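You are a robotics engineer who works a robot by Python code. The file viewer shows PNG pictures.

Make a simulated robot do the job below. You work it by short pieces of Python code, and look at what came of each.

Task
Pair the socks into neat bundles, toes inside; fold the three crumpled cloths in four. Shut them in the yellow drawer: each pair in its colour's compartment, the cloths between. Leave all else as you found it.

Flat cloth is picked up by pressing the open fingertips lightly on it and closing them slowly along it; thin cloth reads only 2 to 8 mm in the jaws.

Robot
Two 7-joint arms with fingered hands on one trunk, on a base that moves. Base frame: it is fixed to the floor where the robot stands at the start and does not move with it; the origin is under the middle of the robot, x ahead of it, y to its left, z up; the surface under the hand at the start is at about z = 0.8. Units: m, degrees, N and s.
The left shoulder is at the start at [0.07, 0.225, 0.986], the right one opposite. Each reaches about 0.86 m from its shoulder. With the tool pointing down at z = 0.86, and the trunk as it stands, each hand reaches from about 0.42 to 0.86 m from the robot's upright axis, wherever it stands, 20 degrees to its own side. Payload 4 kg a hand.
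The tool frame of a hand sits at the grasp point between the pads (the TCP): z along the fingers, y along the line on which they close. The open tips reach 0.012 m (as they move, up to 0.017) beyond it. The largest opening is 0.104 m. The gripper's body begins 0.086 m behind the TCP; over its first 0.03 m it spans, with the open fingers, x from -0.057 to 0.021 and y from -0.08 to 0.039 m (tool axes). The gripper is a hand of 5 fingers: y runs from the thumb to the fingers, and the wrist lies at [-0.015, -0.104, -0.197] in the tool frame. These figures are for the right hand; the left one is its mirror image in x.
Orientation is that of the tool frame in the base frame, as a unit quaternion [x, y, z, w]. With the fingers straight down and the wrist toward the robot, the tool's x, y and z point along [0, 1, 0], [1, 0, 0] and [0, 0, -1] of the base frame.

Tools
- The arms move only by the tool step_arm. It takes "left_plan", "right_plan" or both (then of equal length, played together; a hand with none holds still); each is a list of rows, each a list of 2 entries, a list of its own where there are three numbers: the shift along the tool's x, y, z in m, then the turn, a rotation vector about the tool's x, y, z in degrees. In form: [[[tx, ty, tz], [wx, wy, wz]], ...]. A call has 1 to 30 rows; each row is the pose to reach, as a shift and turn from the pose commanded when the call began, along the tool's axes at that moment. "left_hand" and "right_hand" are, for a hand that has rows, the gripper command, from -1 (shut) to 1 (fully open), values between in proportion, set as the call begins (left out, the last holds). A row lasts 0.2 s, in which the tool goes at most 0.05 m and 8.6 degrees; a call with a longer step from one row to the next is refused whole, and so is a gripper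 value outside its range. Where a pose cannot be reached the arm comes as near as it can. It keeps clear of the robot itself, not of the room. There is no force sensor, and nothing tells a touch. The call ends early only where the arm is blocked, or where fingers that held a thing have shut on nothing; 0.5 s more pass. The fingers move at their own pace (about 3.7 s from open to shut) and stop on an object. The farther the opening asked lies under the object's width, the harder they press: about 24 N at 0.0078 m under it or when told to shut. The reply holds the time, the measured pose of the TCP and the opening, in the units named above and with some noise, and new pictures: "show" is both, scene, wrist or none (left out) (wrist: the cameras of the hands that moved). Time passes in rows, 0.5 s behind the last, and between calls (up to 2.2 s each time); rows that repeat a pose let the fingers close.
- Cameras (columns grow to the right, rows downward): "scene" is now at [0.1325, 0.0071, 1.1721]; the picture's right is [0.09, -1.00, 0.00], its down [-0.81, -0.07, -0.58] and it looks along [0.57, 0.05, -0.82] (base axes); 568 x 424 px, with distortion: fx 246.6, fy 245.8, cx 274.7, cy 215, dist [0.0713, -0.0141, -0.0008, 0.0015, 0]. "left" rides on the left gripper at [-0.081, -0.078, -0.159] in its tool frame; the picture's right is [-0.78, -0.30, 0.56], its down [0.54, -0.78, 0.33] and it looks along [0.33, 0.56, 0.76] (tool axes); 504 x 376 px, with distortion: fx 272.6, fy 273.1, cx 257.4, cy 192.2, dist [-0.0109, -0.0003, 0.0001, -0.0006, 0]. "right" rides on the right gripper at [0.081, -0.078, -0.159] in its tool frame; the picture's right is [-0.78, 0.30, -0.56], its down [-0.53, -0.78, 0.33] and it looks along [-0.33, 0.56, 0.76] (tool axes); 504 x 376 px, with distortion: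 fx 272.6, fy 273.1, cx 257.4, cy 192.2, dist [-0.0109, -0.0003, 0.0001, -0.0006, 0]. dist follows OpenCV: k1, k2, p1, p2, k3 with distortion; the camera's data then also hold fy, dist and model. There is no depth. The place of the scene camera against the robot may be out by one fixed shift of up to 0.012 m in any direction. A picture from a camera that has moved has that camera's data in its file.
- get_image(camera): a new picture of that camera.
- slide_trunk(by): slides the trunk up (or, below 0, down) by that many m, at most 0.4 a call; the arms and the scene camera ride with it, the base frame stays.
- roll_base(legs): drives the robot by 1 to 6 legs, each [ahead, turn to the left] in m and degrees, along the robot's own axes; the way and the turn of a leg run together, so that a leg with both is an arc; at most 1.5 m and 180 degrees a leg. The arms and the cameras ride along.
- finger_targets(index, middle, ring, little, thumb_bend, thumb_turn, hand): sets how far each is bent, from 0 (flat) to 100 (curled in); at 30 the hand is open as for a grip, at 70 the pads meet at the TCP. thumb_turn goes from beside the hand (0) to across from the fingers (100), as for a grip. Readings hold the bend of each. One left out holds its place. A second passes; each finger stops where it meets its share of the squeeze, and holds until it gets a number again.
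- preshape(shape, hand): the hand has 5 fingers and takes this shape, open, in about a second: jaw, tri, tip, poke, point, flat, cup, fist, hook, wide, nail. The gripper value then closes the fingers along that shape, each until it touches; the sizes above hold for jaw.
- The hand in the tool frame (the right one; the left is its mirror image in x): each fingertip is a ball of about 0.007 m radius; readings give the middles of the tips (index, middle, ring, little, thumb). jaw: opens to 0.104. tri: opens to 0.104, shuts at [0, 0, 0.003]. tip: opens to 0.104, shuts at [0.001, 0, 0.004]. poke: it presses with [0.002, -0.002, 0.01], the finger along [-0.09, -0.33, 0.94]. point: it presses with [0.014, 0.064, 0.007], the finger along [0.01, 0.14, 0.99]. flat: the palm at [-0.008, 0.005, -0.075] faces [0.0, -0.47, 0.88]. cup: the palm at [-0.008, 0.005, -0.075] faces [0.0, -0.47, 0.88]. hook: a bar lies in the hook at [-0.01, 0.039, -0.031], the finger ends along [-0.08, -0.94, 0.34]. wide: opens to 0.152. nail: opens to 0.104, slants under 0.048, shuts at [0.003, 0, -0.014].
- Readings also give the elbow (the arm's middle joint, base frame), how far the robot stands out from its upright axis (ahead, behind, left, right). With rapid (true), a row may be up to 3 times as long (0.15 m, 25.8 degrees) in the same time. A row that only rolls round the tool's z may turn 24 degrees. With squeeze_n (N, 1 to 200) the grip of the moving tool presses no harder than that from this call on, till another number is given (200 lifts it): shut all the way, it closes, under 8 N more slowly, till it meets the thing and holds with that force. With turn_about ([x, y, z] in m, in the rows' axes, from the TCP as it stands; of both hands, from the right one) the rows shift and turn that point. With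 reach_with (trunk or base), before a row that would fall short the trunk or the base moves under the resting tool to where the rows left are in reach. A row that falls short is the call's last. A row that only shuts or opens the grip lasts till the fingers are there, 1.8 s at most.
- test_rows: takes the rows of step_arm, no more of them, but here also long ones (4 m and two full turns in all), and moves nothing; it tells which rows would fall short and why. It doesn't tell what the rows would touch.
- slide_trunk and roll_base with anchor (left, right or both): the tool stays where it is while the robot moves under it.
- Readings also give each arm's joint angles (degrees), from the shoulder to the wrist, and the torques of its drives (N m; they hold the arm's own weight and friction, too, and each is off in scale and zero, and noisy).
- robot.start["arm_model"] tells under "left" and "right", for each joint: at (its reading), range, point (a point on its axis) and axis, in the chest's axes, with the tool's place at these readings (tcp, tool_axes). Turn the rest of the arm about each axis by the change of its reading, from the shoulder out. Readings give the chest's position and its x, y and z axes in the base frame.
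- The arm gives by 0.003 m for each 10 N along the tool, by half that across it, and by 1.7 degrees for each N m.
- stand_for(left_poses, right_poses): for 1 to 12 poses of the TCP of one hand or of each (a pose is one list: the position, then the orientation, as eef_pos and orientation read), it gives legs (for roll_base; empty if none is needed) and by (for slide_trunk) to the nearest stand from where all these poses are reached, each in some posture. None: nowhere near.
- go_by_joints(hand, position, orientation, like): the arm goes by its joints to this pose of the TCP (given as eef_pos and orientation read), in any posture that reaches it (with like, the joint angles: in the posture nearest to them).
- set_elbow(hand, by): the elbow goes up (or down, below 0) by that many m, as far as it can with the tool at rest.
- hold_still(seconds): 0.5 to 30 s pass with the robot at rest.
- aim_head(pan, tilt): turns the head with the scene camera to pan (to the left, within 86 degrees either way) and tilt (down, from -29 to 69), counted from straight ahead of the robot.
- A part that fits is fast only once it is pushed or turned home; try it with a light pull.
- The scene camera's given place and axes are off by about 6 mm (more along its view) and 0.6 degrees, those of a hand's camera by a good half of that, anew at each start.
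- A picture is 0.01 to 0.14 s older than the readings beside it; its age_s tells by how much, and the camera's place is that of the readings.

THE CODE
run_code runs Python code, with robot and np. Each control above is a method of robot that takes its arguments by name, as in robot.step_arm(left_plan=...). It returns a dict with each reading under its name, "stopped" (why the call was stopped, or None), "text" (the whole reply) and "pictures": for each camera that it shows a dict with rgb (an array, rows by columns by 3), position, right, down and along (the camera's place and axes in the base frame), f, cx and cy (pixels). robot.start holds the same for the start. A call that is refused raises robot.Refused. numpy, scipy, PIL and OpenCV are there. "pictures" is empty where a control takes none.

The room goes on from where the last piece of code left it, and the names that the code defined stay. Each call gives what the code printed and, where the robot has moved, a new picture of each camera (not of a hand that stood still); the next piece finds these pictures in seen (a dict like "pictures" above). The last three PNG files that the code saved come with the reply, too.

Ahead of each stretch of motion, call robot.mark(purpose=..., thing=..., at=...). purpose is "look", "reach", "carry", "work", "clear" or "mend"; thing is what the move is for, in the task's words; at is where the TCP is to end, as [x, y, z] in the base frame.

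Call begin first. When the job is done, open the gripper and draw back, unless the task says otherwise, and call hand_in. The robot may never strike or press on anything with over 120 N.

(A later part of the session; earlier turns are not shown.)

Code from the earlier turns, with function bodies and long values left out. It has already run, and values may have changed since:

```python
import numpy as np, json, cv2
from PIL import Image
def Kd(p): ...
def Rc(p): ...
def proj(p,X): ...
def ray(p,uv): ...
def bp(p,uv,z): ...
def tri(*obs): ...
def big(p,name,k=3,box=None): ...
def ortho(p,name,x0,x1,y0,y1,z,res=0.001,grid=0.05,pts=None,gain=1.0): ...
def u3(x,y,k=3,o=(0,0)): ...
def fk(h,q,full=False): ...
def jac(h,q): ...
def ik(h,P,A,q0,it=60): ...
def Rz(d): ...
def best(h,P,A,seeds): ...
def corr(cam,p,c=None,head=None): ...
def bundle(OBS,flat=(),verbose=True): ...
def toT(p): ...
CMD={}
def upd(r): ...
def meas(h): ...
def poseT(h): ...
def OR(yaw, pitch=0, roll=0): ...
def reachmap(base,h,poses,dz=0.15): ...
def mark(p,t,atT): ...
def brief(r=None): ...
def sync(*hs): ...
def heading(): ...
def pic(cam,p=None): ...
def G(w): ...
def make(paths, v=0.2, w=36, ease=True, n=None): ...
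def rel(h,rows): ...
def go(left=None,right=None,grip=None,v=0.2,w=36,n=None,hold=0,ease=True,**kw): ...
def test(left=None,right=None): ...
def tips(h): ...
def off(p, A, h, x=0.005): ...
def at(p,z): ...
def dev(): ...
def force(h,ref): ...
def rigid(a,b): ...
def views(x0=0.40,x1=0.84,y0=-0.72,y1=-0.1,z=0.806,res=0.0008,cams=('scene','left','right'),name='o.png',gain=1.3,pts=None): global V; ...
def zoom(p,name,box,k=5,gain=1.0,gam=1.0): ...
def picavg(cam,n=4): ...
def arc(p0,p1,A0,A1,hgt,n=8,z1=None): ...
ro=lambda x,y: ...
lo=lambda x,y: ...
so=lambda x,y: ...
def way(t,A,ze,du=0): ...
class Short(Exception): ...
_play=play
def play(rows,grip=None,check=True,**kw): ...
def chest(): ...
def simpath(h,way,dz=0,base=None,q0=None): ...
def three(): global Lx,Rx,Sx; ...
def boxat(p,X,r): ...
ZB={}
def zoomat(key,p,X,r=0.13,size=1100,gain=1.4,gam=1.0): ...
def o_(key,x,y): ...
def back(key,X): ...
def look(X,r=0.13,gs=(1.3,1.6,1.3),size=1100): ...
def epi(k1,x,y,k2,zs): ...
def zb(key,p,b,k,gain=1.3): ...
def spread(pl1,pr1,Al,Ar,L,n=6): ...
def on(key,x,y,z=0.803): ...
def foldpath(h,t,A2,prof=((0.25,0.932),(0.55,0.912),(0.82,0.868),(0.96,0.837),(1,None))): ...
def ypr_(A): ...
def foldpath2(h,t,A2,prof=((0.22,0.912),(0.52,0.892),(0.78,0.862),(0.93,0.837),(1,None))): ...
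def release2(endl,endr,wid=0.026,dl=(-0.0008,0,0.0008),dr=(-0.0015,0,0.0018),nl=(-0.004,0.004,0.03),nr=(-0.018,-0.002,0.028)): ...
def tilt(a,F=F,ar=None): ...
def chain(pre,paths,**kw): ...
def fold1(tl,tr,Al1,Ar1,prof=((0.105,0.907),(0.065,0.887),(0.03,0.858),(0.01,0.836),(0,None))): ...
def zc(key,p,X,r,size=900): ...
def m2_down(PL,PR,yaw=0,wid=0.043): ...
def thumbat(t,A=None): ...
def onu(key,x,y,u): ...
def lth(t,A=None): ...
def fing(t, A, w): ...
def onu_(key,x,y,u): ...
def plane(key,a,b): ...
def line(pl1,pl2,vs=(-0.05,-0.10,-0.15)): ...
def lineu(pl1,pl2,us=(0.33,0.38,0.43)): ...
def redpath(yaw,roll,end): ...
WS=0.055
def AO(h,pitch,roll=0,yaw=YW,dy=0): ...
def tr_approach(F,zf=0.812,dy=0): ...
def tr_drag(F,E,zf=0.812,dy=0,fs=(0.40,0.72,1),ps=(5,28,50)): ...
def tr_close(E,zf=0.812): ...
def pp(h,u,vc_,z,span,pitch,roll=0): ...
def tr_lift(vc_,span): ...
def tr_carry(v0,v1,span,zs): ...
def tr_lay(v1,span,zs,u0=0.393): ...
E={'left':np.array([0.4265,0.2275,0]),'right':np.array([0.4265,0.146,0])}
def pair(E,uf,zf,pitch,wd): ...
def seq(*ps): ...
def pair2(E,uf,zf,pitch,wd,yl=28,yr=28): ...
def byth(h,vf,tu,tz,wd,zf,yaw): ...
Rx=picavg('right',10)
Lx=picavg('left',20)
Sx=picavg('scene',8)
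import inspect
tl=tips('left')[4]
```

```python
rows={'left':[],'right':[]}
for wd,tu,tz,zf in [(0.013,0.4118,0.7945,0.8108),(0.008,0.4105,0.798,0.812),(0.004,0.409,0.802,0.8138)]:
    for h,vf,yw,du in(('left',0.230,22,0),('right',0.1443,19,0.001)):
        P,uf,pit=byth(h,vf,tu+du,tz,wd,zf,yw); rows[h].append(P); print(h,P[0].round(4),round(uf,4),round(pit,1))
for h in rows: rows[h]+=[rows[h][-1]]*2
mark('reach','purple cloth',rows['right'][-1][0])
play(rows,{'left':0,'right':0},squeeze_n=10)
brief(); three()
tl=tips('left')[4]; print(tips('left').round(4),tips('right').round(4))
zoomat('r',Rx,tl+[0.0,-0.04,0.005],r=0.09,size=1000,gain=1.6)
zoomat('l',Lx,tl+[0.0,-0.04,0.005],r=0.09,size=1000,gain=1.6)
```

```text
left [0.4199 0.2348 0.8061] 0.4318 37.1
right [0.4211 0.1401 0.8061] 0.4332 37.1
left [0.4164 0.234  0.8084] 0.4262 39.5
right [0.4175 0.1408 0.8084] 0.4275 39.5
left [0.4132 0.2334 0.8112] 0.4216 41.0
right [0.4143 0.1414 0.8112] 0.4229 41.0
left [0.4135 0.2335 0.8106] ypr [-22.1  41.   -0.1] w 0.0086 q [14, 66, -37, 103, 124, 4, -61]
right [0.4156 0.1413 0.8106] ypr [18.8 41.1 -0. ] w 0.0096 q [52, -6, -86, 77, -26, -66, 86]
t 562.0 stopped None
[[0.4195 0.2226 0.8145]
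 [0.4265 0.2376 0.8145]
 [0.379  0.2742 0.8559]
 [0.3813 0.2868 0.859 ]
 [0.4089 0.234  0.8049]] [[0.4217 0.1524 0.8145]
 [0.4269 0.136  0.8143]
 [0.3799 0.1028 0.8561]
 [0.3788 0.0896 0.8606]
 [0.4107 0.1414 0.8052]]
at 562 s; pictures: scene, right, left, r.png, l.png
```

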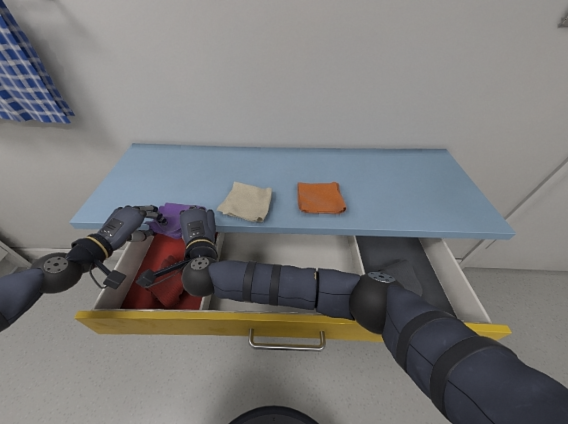

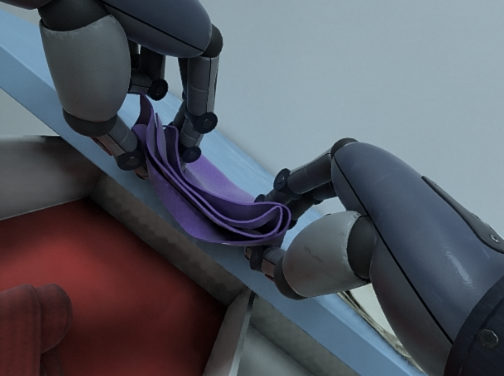

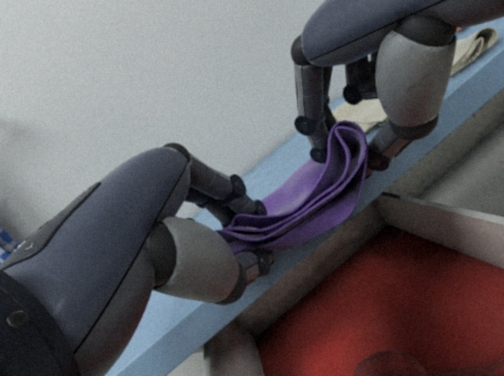

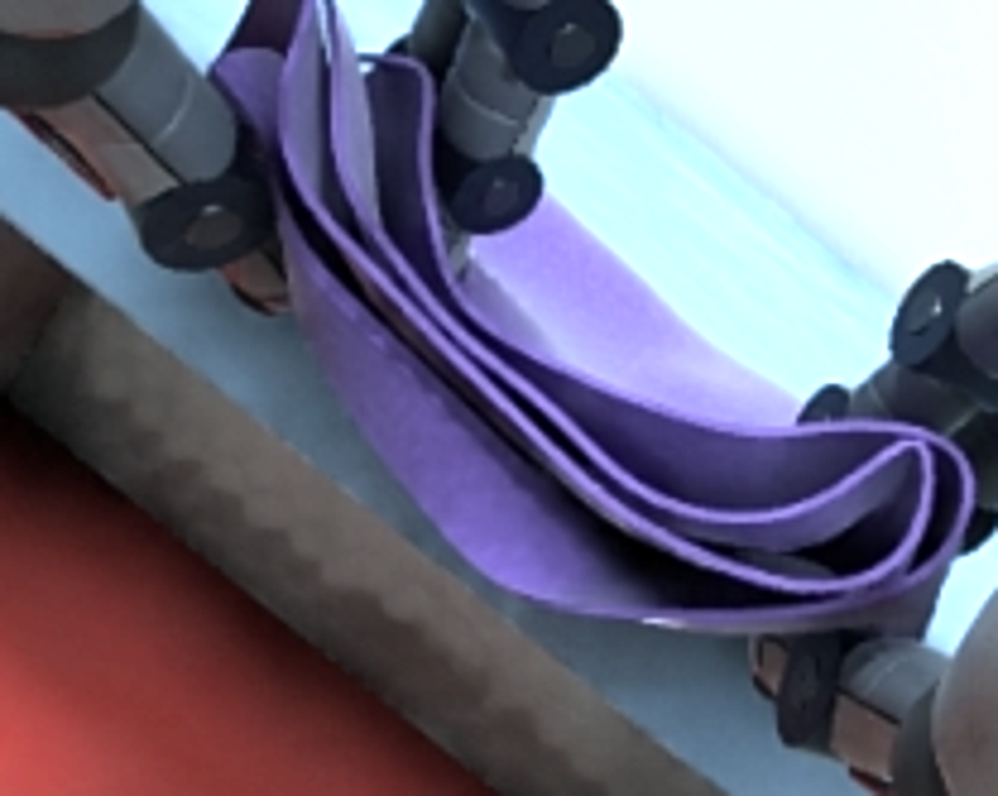

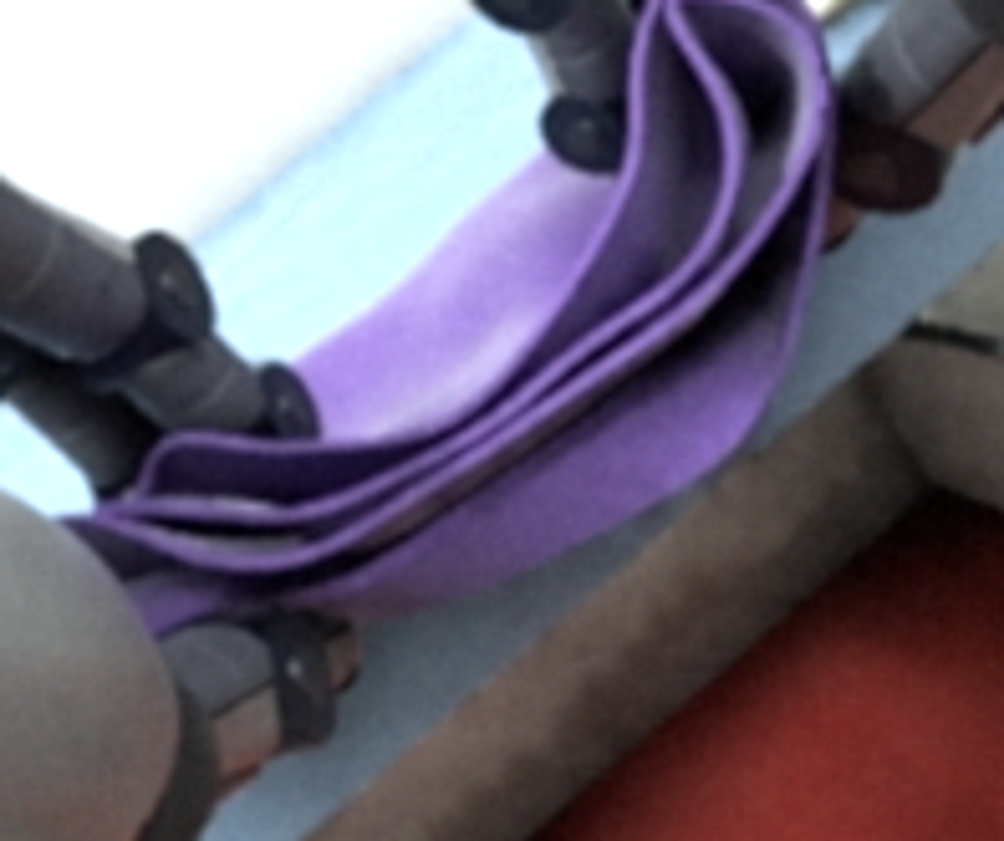

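```python
v0,span=0.1874,0.090
P=tr_lift(v0,span)
mark('carry','purple cloth',P['right'][-1][0])
go(**P,v=0.14,w=30)
brief(); three()
c=(CMD['left'][0]+CMD['right'][0])/2
zoomat('r',Rx,c+[0.03,0,-0.04],r=0.12,size=1000,gain=1.4)
zoomat('l',Lx,c+[0.03,0,-0.04],r=0.12,size=1000,gain=1.4)
zoomat('s',Sx,c+[0.03,0,-0.04],r=0.15,size=1000,gain=1.2)
```

```text
left [0.381  0.2339 0.9024] ypr [-27.9  33.8  -6.2] w 0.007 q [22, 80, -35, 110, 116, -14, -35]
right [0.3813 0.141  0.9019] ypr [27.7 34.   6.2] w 0.0096 q [62, 1, -81, 96, -1, -64, 74]
t 563.6 stopped None
at 564 s; pictures: scene, right, left, r.png, l.png, s.png
```

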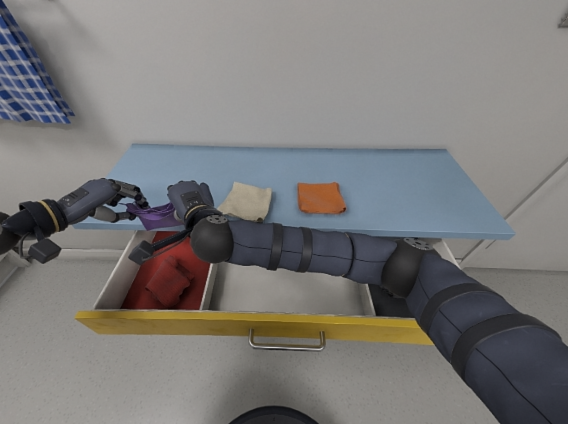

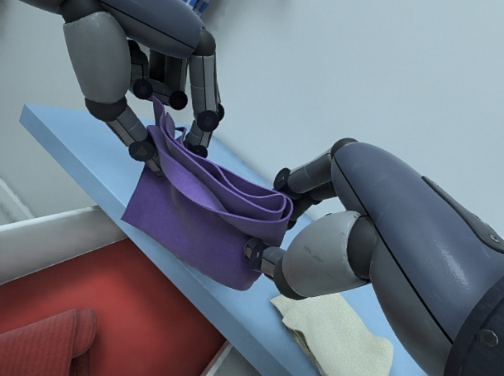

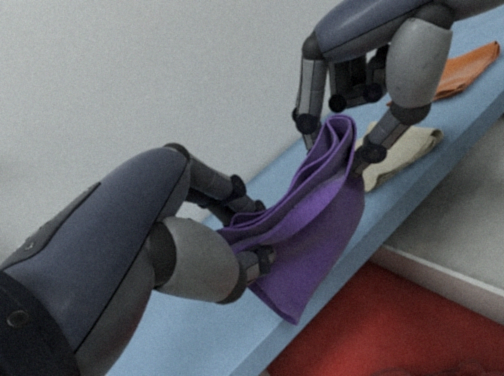

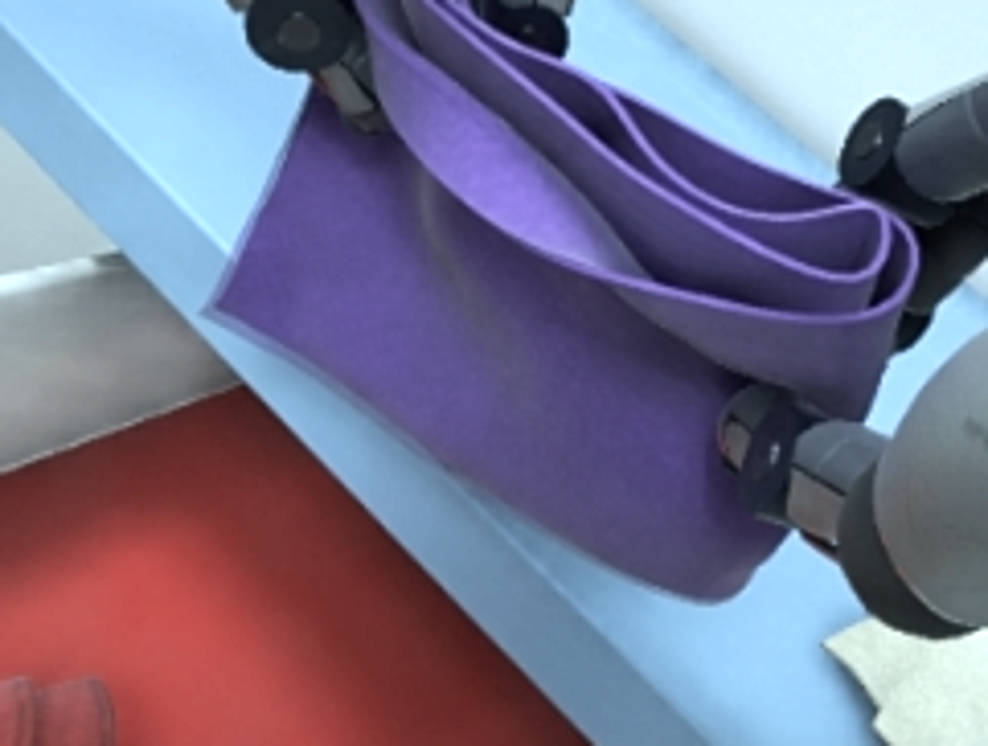

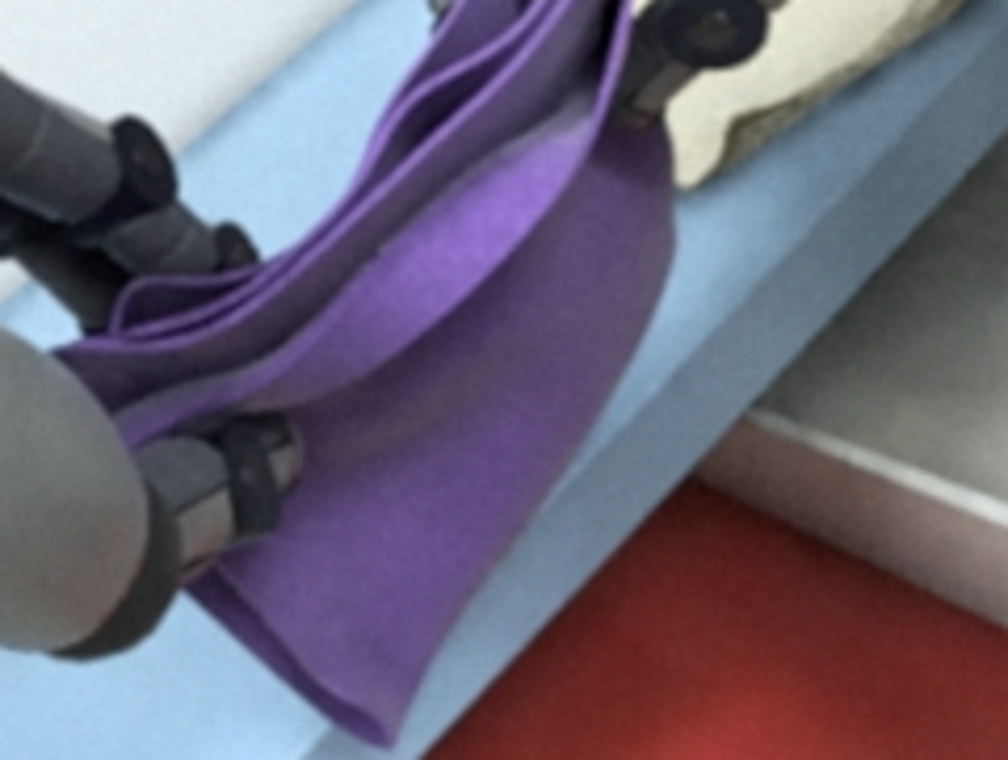

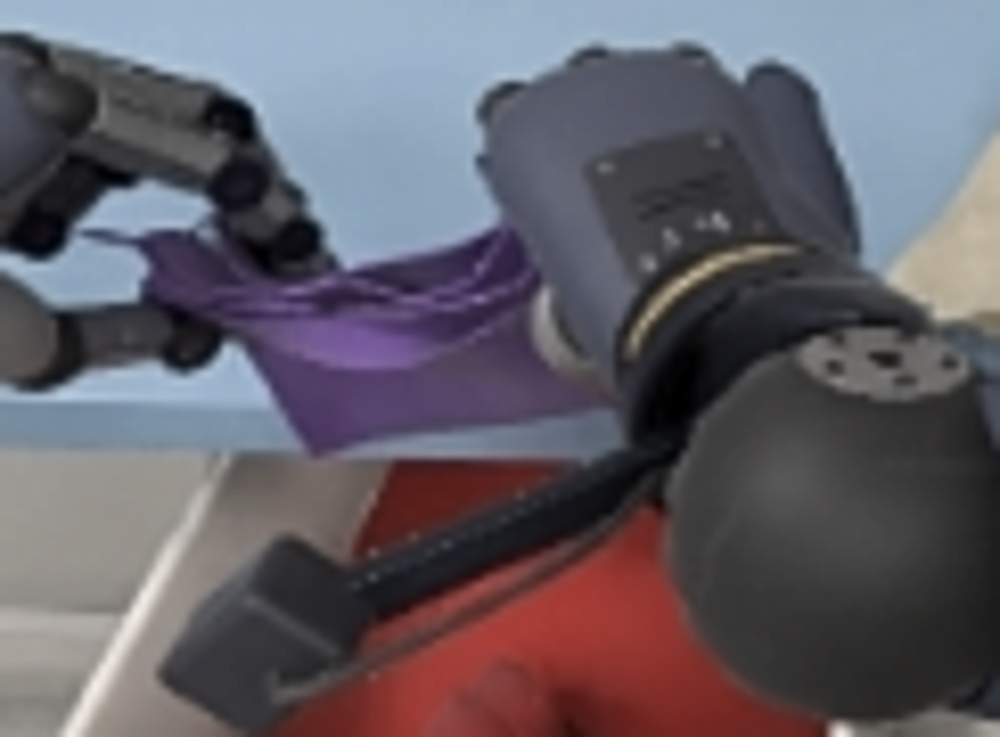

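```python
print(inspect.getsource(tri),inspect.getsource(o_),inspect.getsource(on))
try:
    print(tri([o_('r',205,312),o_('l',388,748),o_('s',315,457)]))
except Exception as e: print('e',e)
```

```text
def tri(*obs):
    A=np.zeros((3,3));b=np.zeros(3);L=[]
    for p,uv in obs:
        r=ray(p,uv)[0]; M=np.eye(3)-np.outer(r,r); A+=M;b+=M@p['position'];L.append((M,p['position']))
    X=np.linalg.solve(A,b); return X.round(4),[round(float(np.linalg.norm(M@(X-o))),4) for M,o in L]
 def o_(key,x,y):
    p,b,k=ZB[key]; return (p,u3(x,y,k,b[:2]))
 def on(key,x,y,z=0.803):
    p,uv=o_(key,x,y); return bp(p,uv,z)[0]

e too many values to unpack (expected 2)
at 564 s; pictures: none, as the robot has not moved
```

```python
print(tri(o_('r',205,312),o_('l',388,748),o_('s',315,457)))
for k,x,y in(('r',720,600),('r',450,460)):
    print([on(k,x,y,z).round(3) for z in(0.80,0.815,0.83)])
print([on('l',672,250,z).round(3) for z in(0.80,0.815,0.83)])
P=tr_carry(v0,-0.012,span,0.678); Q=tr_lay(-0.012,span,0.678)
for h in P: print(h,[x[0].round(3) for x in P[h]+Q[h]])
```

```text
(array([0.3861, 0.2515, 0.8221]), [0.0011, 0.0002, 0.0013])
[array([0.467, 0.126, 0.8  ]), array([0.447, 0.126, 0.815]), array([0.428, 0.126, 0.83 ])]
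[array([0.431, 0.2  , 0.8  ]), array([0.414, 0.194, 0.815]), array([0.398, 0.189, 0.83 ])]
[array([0.46, 0.1 , 0.8 ]), array([0.441, 0.111, 0.815]), array([0.422, 0.123, 0.83 ])]
left [array([0.374, 0.144, 0.888]), array([0.383, 0.034, 0.831]), array([0.391, 0.034, 0.799]), array([0.368, 0.034, 0.769]), array([0.337, 0.034, 0.738]), array([0.311, 0.034, 0.711]), array([0.305, 0.034, 0.702])]
right [array([0.374, 0.051, 0.888]), array([ 0.383, -0.058,  0.831]), array([ 0.391, -0.058,  0.799]), array([ 0.368, -0.058,  0.769]), array([ 0.337, -0.058,  0.738]), array([ 0.311, -0.058,  0.711]), array([ 0.305, -0.058,  0.702])]
at 564 s; pictures: none, as the robot has not moved
```

```python
def tr_put(v0,v1,span,zs,L=0.078,ue=0.297):
    zc_=zs+L
    pts=[(0.371,v0+(v1-v0)*0.45,0.892,34,7),(0.373,v0+(v1-v0)*0.93,0.845,35,8),(0.389,v1,zc_+0.036,36,8),(0.384,v1,zc_+0.009,34,8),
         (0.36,v1,zs+0.069,30,8),(0.33,v1,zs+0.049,23,9),(ue+0.008,v1,zs+0.029,16,10),(ue,v1,zs+0.021,14,10)]
    return {h:[pp(h,u,vv,z,span,p_,r_) for u,vv,z,p_,r_ in pts] for h in('left','right')}
P=tr_put(v0,-0.012,span,0.678)
rows=make(P,0.17,30); print(len(rows['left']))
for h in P:
    for p,A in P[h]:
        s=1 if h=='right' else -1
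        print(h,p.round(3),'wrist',(p+A@np.array([-0.015*s,-0.104,-0.197])).round(3),'thumbbase',(p+A@np.array([0,-0.06,-0.07])).round(3),'cam',(p+A@np.array([0.081*s,-0.078,-0.159])).round(3))
print(robot.test_rows(**{h+'_plan':rel(h,rows[h]) for h in rows})['text'])
```

```text
13
left [0.369 0.144 0.895] wrist [0.216 0.27  0.997] thumbbase [0.295 0.193 0.919] cam [0.201 0.164 0.99 ]
left [0.371 0.048 0.848] wrist [0.218 0.178 0.946] thumbbase [0.298 0.099 0.87 ] cam [0.202 0.072 0.941]
left [0.387 0.034 0.795] wrist [0.233 0.164 0.89 ] thumbbase [0.313 0.085 0.816] cam [0.217 0.059 0.885]
left [0.383 0.034 0.768] wrist [0.231 0.163 0.87 ] thumbbase [0.309 0.084 0.792] cam [0.215 0.058 0.864]
left [0.359 0.034 0.75 ] wrist [0.214 0.159 0.865] thumbbase [0.287 0.084 0.78 ] cam [0.197 0.054 0.857]
left [0.329 0.034 0.73 ] wrist [0.2   0.155 0.866] thumbbase [0.262 0.082 0.77 ] cam [0.181 0.05  0.856]
left [0.304 0.034 0.71 ] wrist [0.193 0.149 0.866] thumbbase [0.242 0.081 0.76 ] cam [0.172 0.045 0.853]
left [0.297 0.034 0.702] wrist [0.19  0.146 0.863] thumbbase [0.236 0.08  0.755] cam [0.169 0.043 0.849]
right [0.369 0.051 0.895] wrist [ 0.216 -0.074  0.997] thumbbase [0.295 0.002 0.919] cam [0.201 0.031 0.99 ]
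right [ 0.371 -0.044  0.848] wrist [ 0.218 -0.174  0.946] thumbbase [ 0.298 -0.095  0.87 ] cam [ 0.202 -0.069  0.941]
right [ 0.387 -0.058  0.795] wrist [ 0.233 -0.188  0.89 ] thumbbase [ 0.313 -0.109  0.816] cam [ 0.217 -0.083  0.885]
right [ 0.383 -0.058  0.768] wrist [ 0.231 -0.187  0.87 ] thumbbase [ 0.309 -0.108  0.792] cam [ 0.215 -0.082  0.864]
right [ 0.359 -0.058  0.75 ] wrist [ 0.214 -0.183  0.865] thumbbase [ 0.287 -0.108  0.78 ] cam [ 0.197 -0.078  0.857]
right [ 0.329 -0.058  0.73 ] wrist [ 0.2   -0.179  0.866] thumbbase [ 0.262 -0.106  0.77 ] cam [ 0.181 -0.074  0.856]
right [ 0.304 -0.058  0.71 ] wrist [ 0.193 -0.173  0.866] thumbbase [ 0.242 -0.105  0.76 ] cam [ 0.172 -0.069  0.853]
right [ 0.297 -0.058  0.702] wrist [ 0.19  -0.17   0.863] thumbbase [ 0.236 -0.104  0.755] cam [ 0.169 -0.067  0.849]
every row is in reach
left fingertips at the last pose, as now bent (base frame): [[0.287, 0.095, 0.702], [0.292, 0.111, 0.7], [0.27, 0.145, 0.76], [0.271, 0.158, 0.761], [0.273, 0.106, 0.699]]
right fingertips at the last pose, as now bent (base frame): [[0.305, 0.029, 0.703], [0.315, 0.015, 0.7], [0.313, -0.023, 0.759], [0.32, -0.035, 0.762], [0.297, 0.012, 0.699]]
at 564 s; pictures: scene
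```

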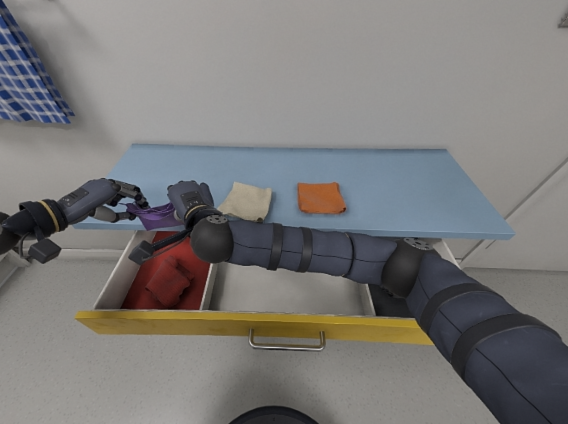

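```python
P=tr_put(v0,-0.014,span,0.678,ue=0.301)
mark('carry','purple cloth',P['right'][-1][0])
go(**P,v=0.14,w=26)
brief(); three()
c=(CMD['left'][0]+CMD['right'][0])/2
zoomat('r',Rx,c+[0.03,0,-0.01],r=0.12,size=1000,gain=1.4)
zoomat('l',Lx,c+[0.03,0,-0.01],r=0.12,size=1000,gain=1.4)
zoomat('s',Sx,c+[0.03,0,-0.01],r=0.15,size=1000,gain=1.2)
```

```text
left [0.3009 0.0324 0.7019] ypr [-28.   14.1 -10.1] w 0.0048 q [14, 45, -46, 115, 29, -39, 28]
right [ 0.3026 -0.06    0.7019] ypr [28.1 14.3  9.8] w 0.0093 q [47, 34, -89, 111, 3, -49, 76]
t 568.4 stopped None
at 568 s; pictures: scene, right, left, r.png, l.png, s.png
```

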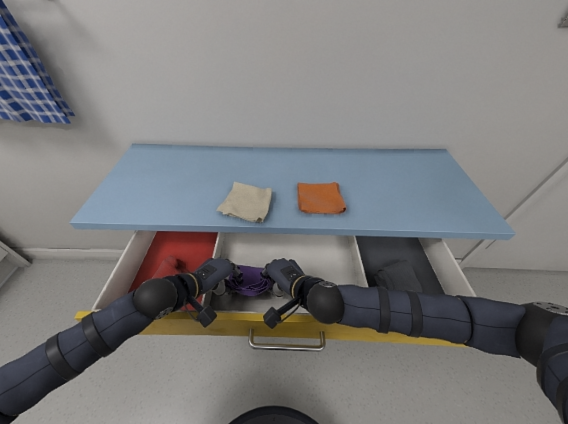

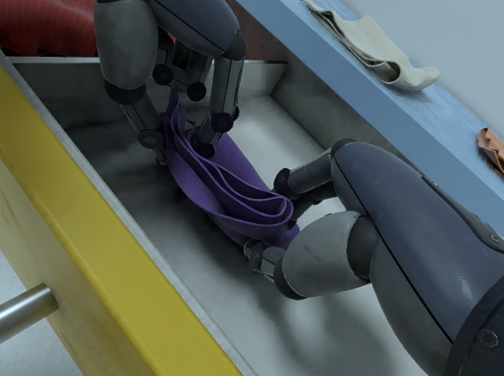

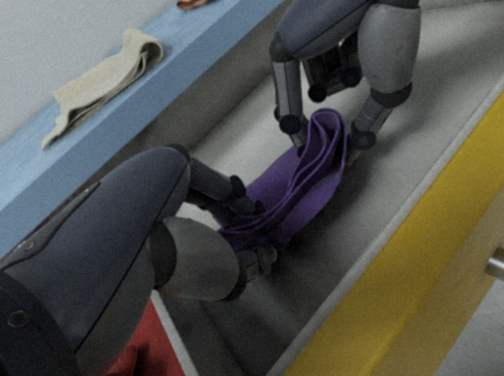

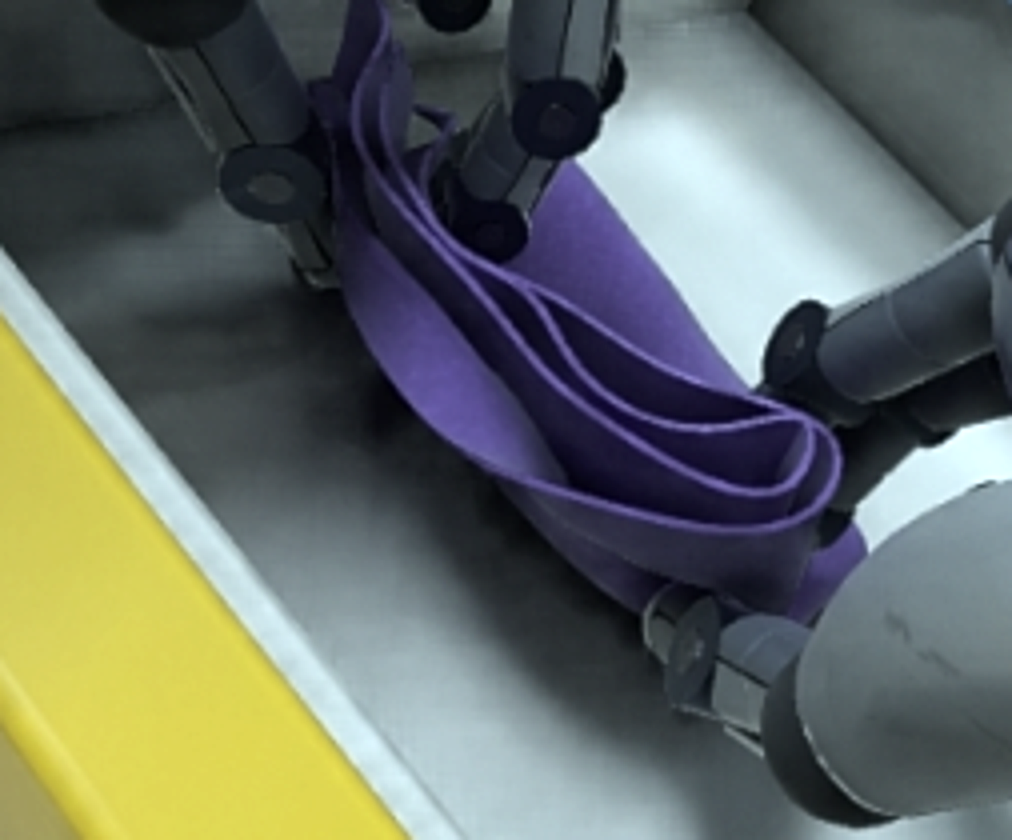

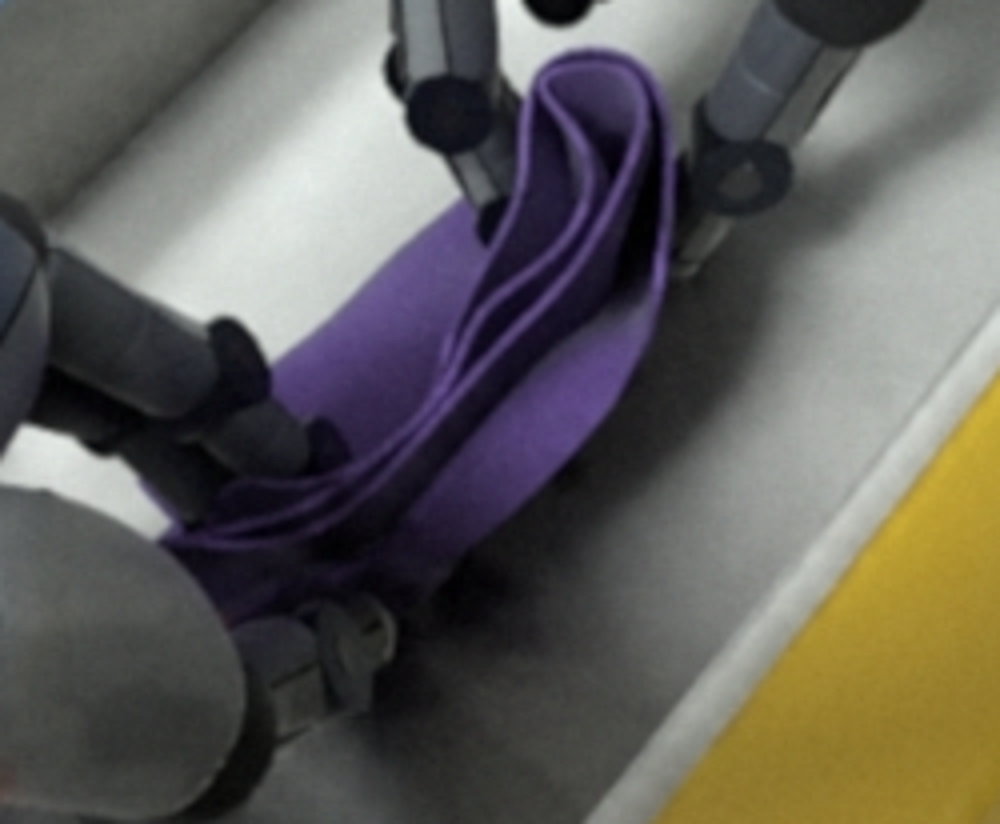

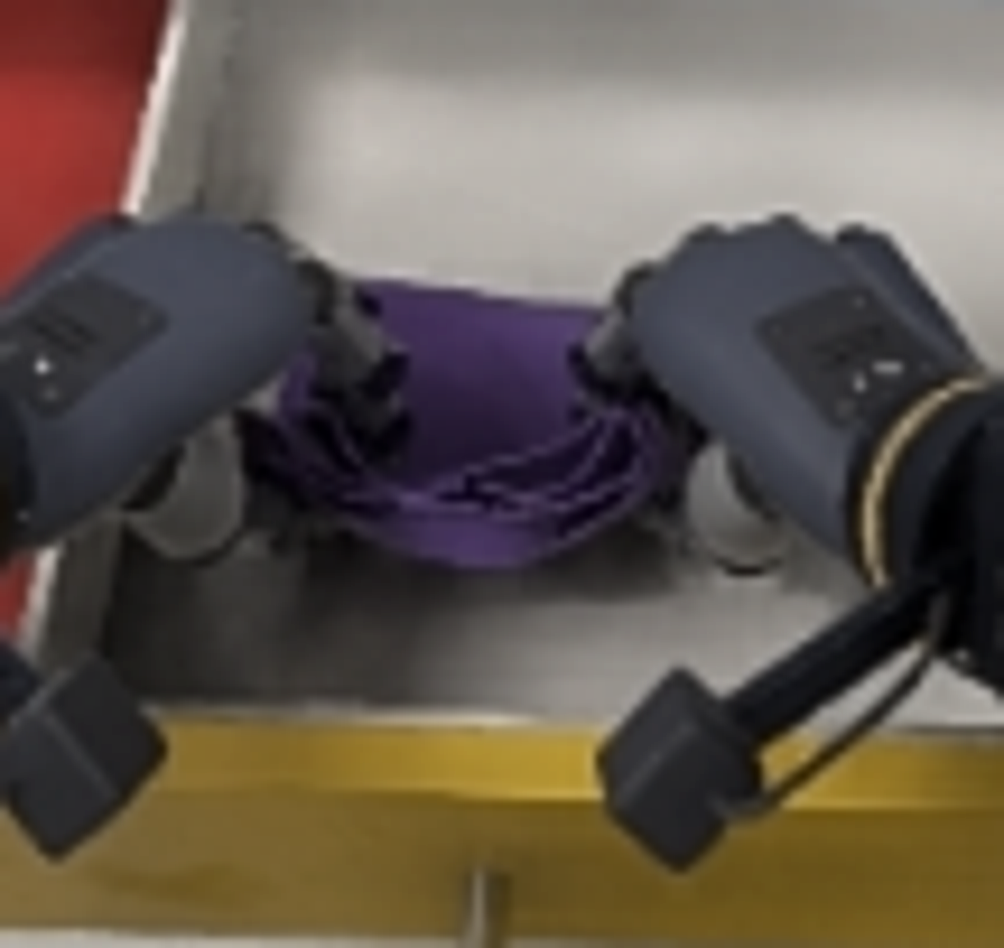

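```python
for nm,a,b in(('left MCP',(Rx,(123,92)),(Lx,(212,272))),('right MCP',(Rx,(297,268)),(Lx,(391,88)))):
    X,e=tri(a,b); h=nm.split()[0]; p,A=poseT(h); print(nm,X,e,((X-p)@A).round(4))
print([bp(Sx,(x,313),0.76)[0].round(3) for x in(220,260,300)])
print([on('s',x,y,0.682).round(3) for x,y in((360,283),(600,308))])
```

```text
left MCP [0.2754 0.0622 0.7378] [0.0041, 0.0041] [ 0.0064 -0.0267 -0.0455]
right MCP [ 0.2692 -0.0853  0.7457] [0.0021, 0.0021] [ 0.0024 -0.0293 -0.053 ]
[array([0.208, 0.045, 0.76 ]), array([ 0.21 , -0.043,  0.76 ]), array([ 0.213, -0.132,  0.76 ])]
[array([0.378, 0.039, 0.682]), array([ 0.371, -0.038,  0.682])]
at 568 s; pictures: none, as the robot has not moved
```

```python
def tr_release(ends,outl=0.014,outr=0.022,wd=0.046):
    pre={}; P={}
    for h,s,o in(('left',1,outl),('right',-1,outr)):
        p,A=CMD[h]; y=A[:,1].copy(); y[2]=0
        pre[h]=[(p-y*0.0029*max(0,k-0.6)+[0,0,0.0007*k],A) for k in range(1,7)]
        q=pre[h][-1][0]
        P[h]=[(q+[-0.004,s*o*0.7,0.016],AO(h,12,10)),(q+[0.003,s*o,0.055],AO(h,11,8))]+ends[h]
    return chain(pre,P,v=0.17,w=30)
ends={'left':[(np.array([0.335,0.075,0.835]),AO('left',10,3))],'right':[(np.array([0.335,-0.065,0.835]),AO('right',10,3))]}
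rows=tr_release(ends)
for h in rows: print(h,[x[0].round(3).tolist() for x in rows[h]])
mark('clear','purple cloth',rows['right'][-1][0])
play(rows,{'left':WS,'right':WS})
brief(); three()
c=np.array([0.315,-0.01,0.685])
zoomat('r',Rx,c,r=0.12,size=1000,gain=1.5)
zoomat('l',Lx,c,r=0.12,size=1000,gain=1.5)
zoomat('s',Sx,c,r=0.15,size=1000,gain=1.2)
```

```text
left [[0.3, 0.032, 0.703], [0.297, 0.034, 0.704], [0.295, 0.035, 0.704], [0.292, 0.036, 0.705], [0.29, 0.038, 0.706], [0.287, 0.039, 0.707], [0.283, 0.047, 0.718], [0.286, 0.052, 0.746], [0.294, 0.055, 0.775], [0.307, 0.062, 0.801], [0.325, 0.07, 0.825], [0.335, 0.075, 0.835]]
right [[0.3, -0.06, 0.703], [0.297, -0.062, 0.704], [0.295, -0.063, 0.704], [0.292, -0.064, 0.705], [0.29, -0.066, 0.706], [0.287, -0.067, 0.707], [0.283, -0.08, 0.718], [0.286, -0.088, 0.746], [0.294, -0.088, 0.775], [0.307, -0.083, 0.801], [0.325, -0.072, 0.825], [0.335, -0.065, 0.835]]
left [0.3354 0.0752 0.8345] ypr [-28.2  10.   -3. ] w 0.0547 q [32, 50, -41, 124, 44, -62, 27]
right [ 0.3363 -0.0653  0.8353] ypr [27.9 10.   3. ] w 0.0541 q [67, 32, -84, 119, 29, -68, 67]
t 571.4 stopped None
at 571 s; pictures: scene, right, left, r.png, l.png, s.png
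```

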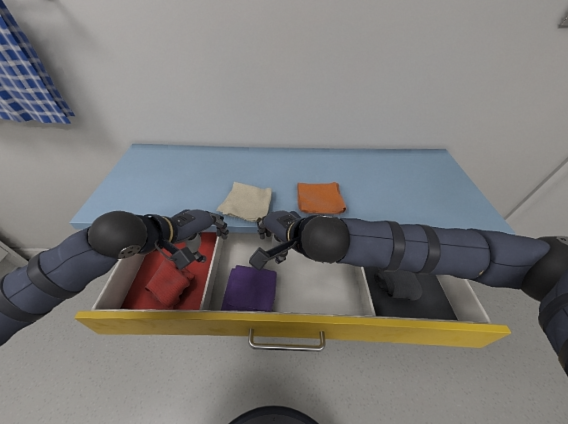

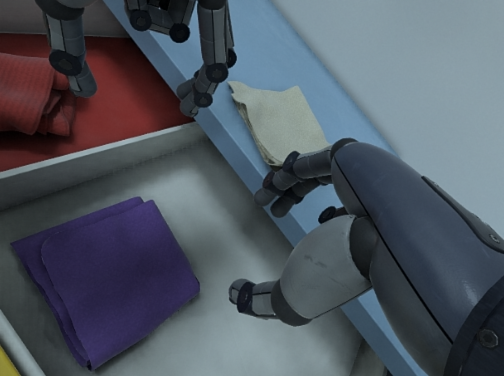

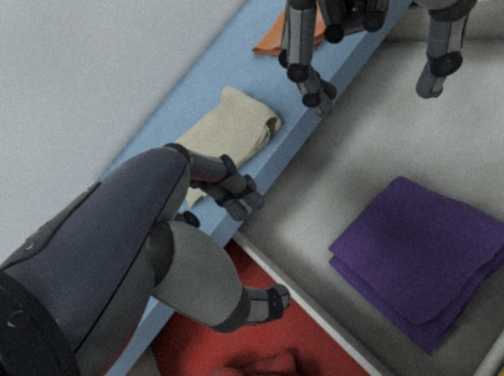

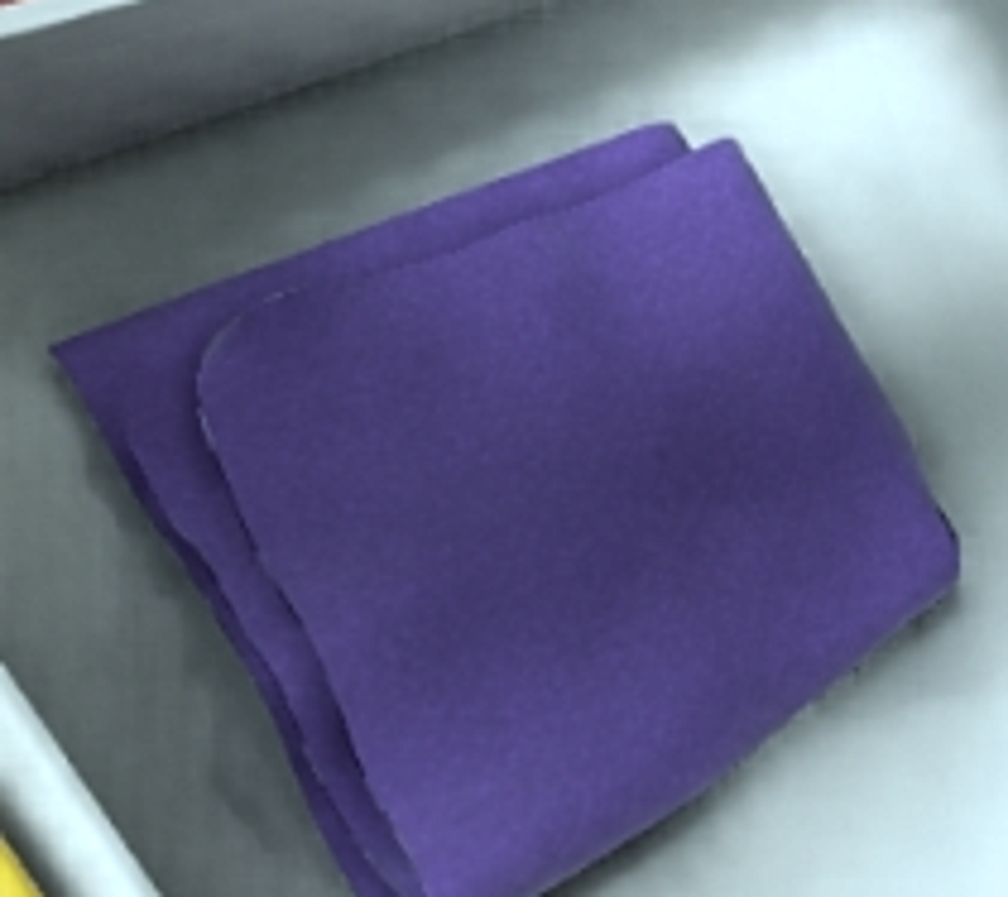

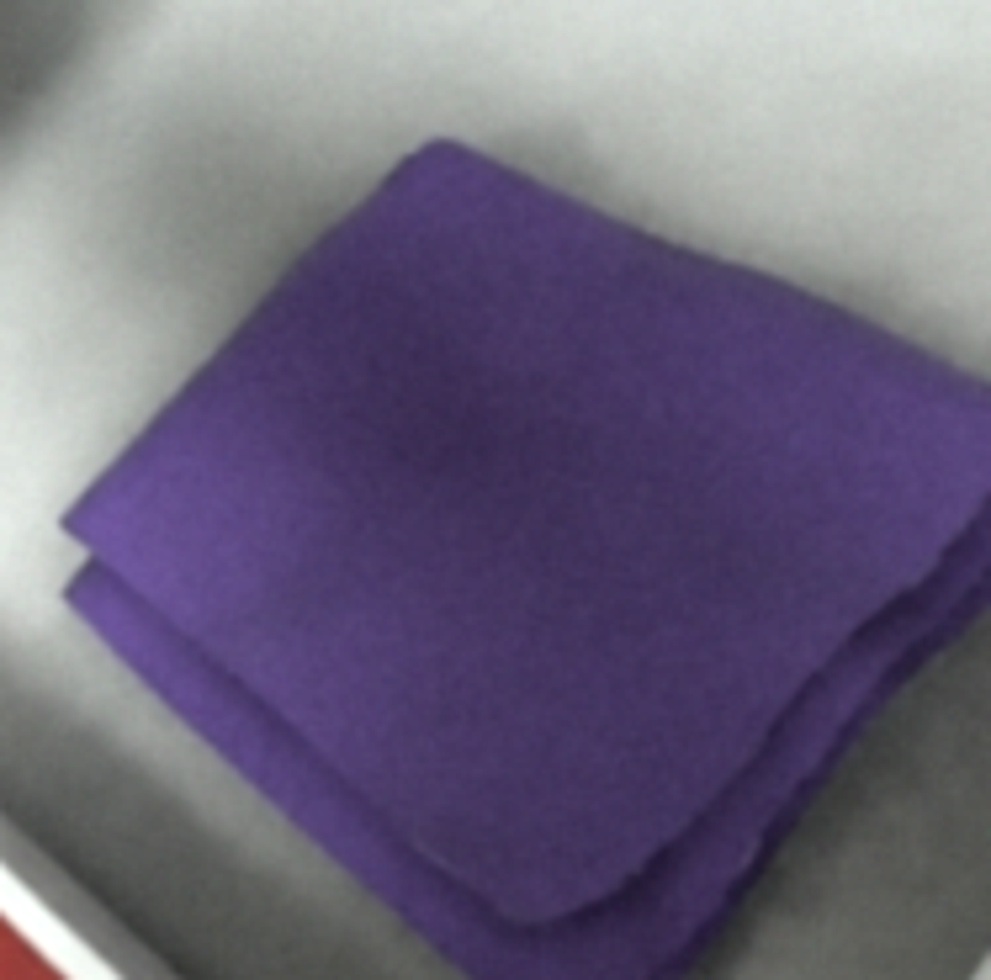

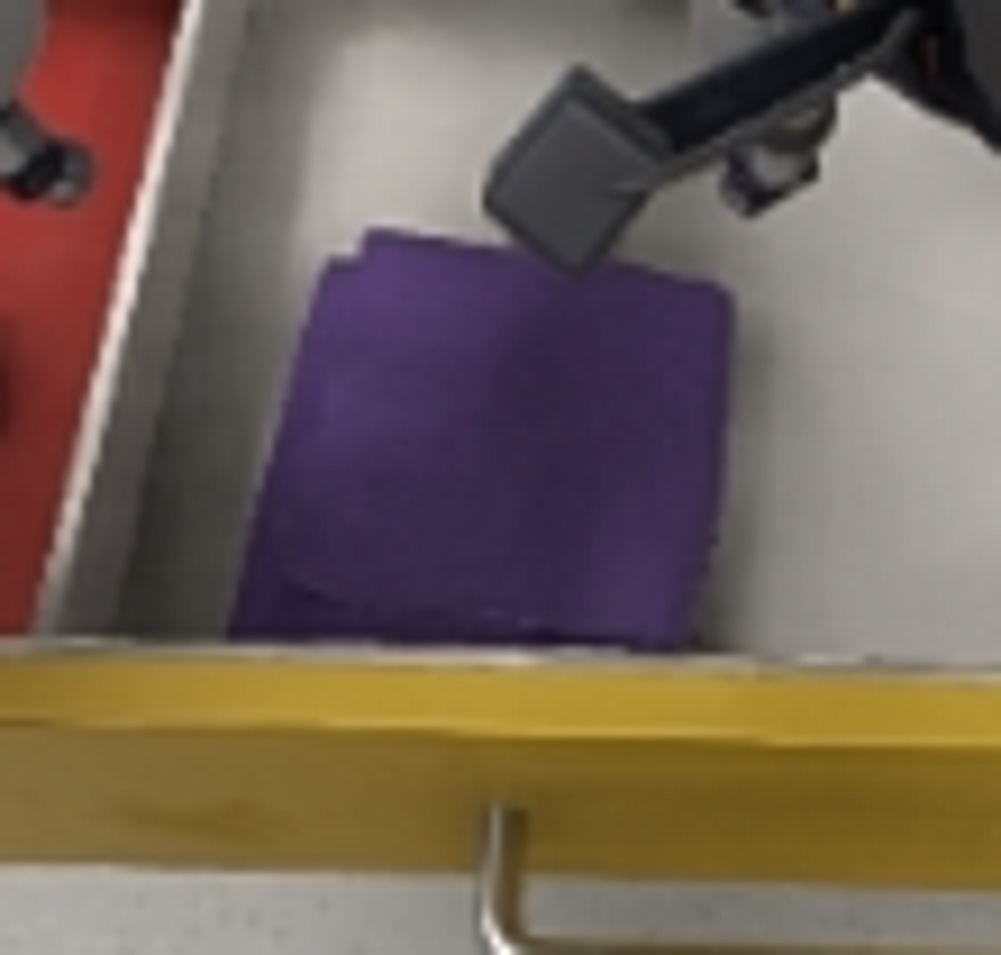

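```python
Rx=picavg('right',10); Lx=picavg('left',16)
X=on('r',215,350,0.685); print(X)
def enh(key,p,X,r,size=1000,lo=2,hi=98,ch=None):
    b=boxat(p,X,r); k=round(size/max(b[2]-b[0],b[3]-b[1]),1); ZB[key]=(p,b,k)
    im=p['rgb'][b[1]:b[3],b[0]:b[2]].astype(np.float32)
    g=im.mean(2) if ch is None else im[...,ch]
    a,c=np.percentile(g,[lo,hi]); g=np.clip((g-a)/(c-a),0,1)*255
    g=cv2.resize(g,None,fx=k,fy=k,interpolation=cv2.INTER_CUBIC)
    Image.fromarray(np.clip(g,0,255).astype(np.uint8)).save(key+'.png')
enh('r',Rx,X+[0.005,-0.01,0],0.04,hi=90); enh('l',Lx,X+[0.005,-0.01,0],0.04,hi=85)
ortho(Rx,'o.png',0.22,0.40,-0.11,0.10,0.685,0.0002,gain=2.0)
```

```text
[0.26416567 0.04731458 0.685     ]
at 571 s; pictures: r.png, l.png, o.png
```

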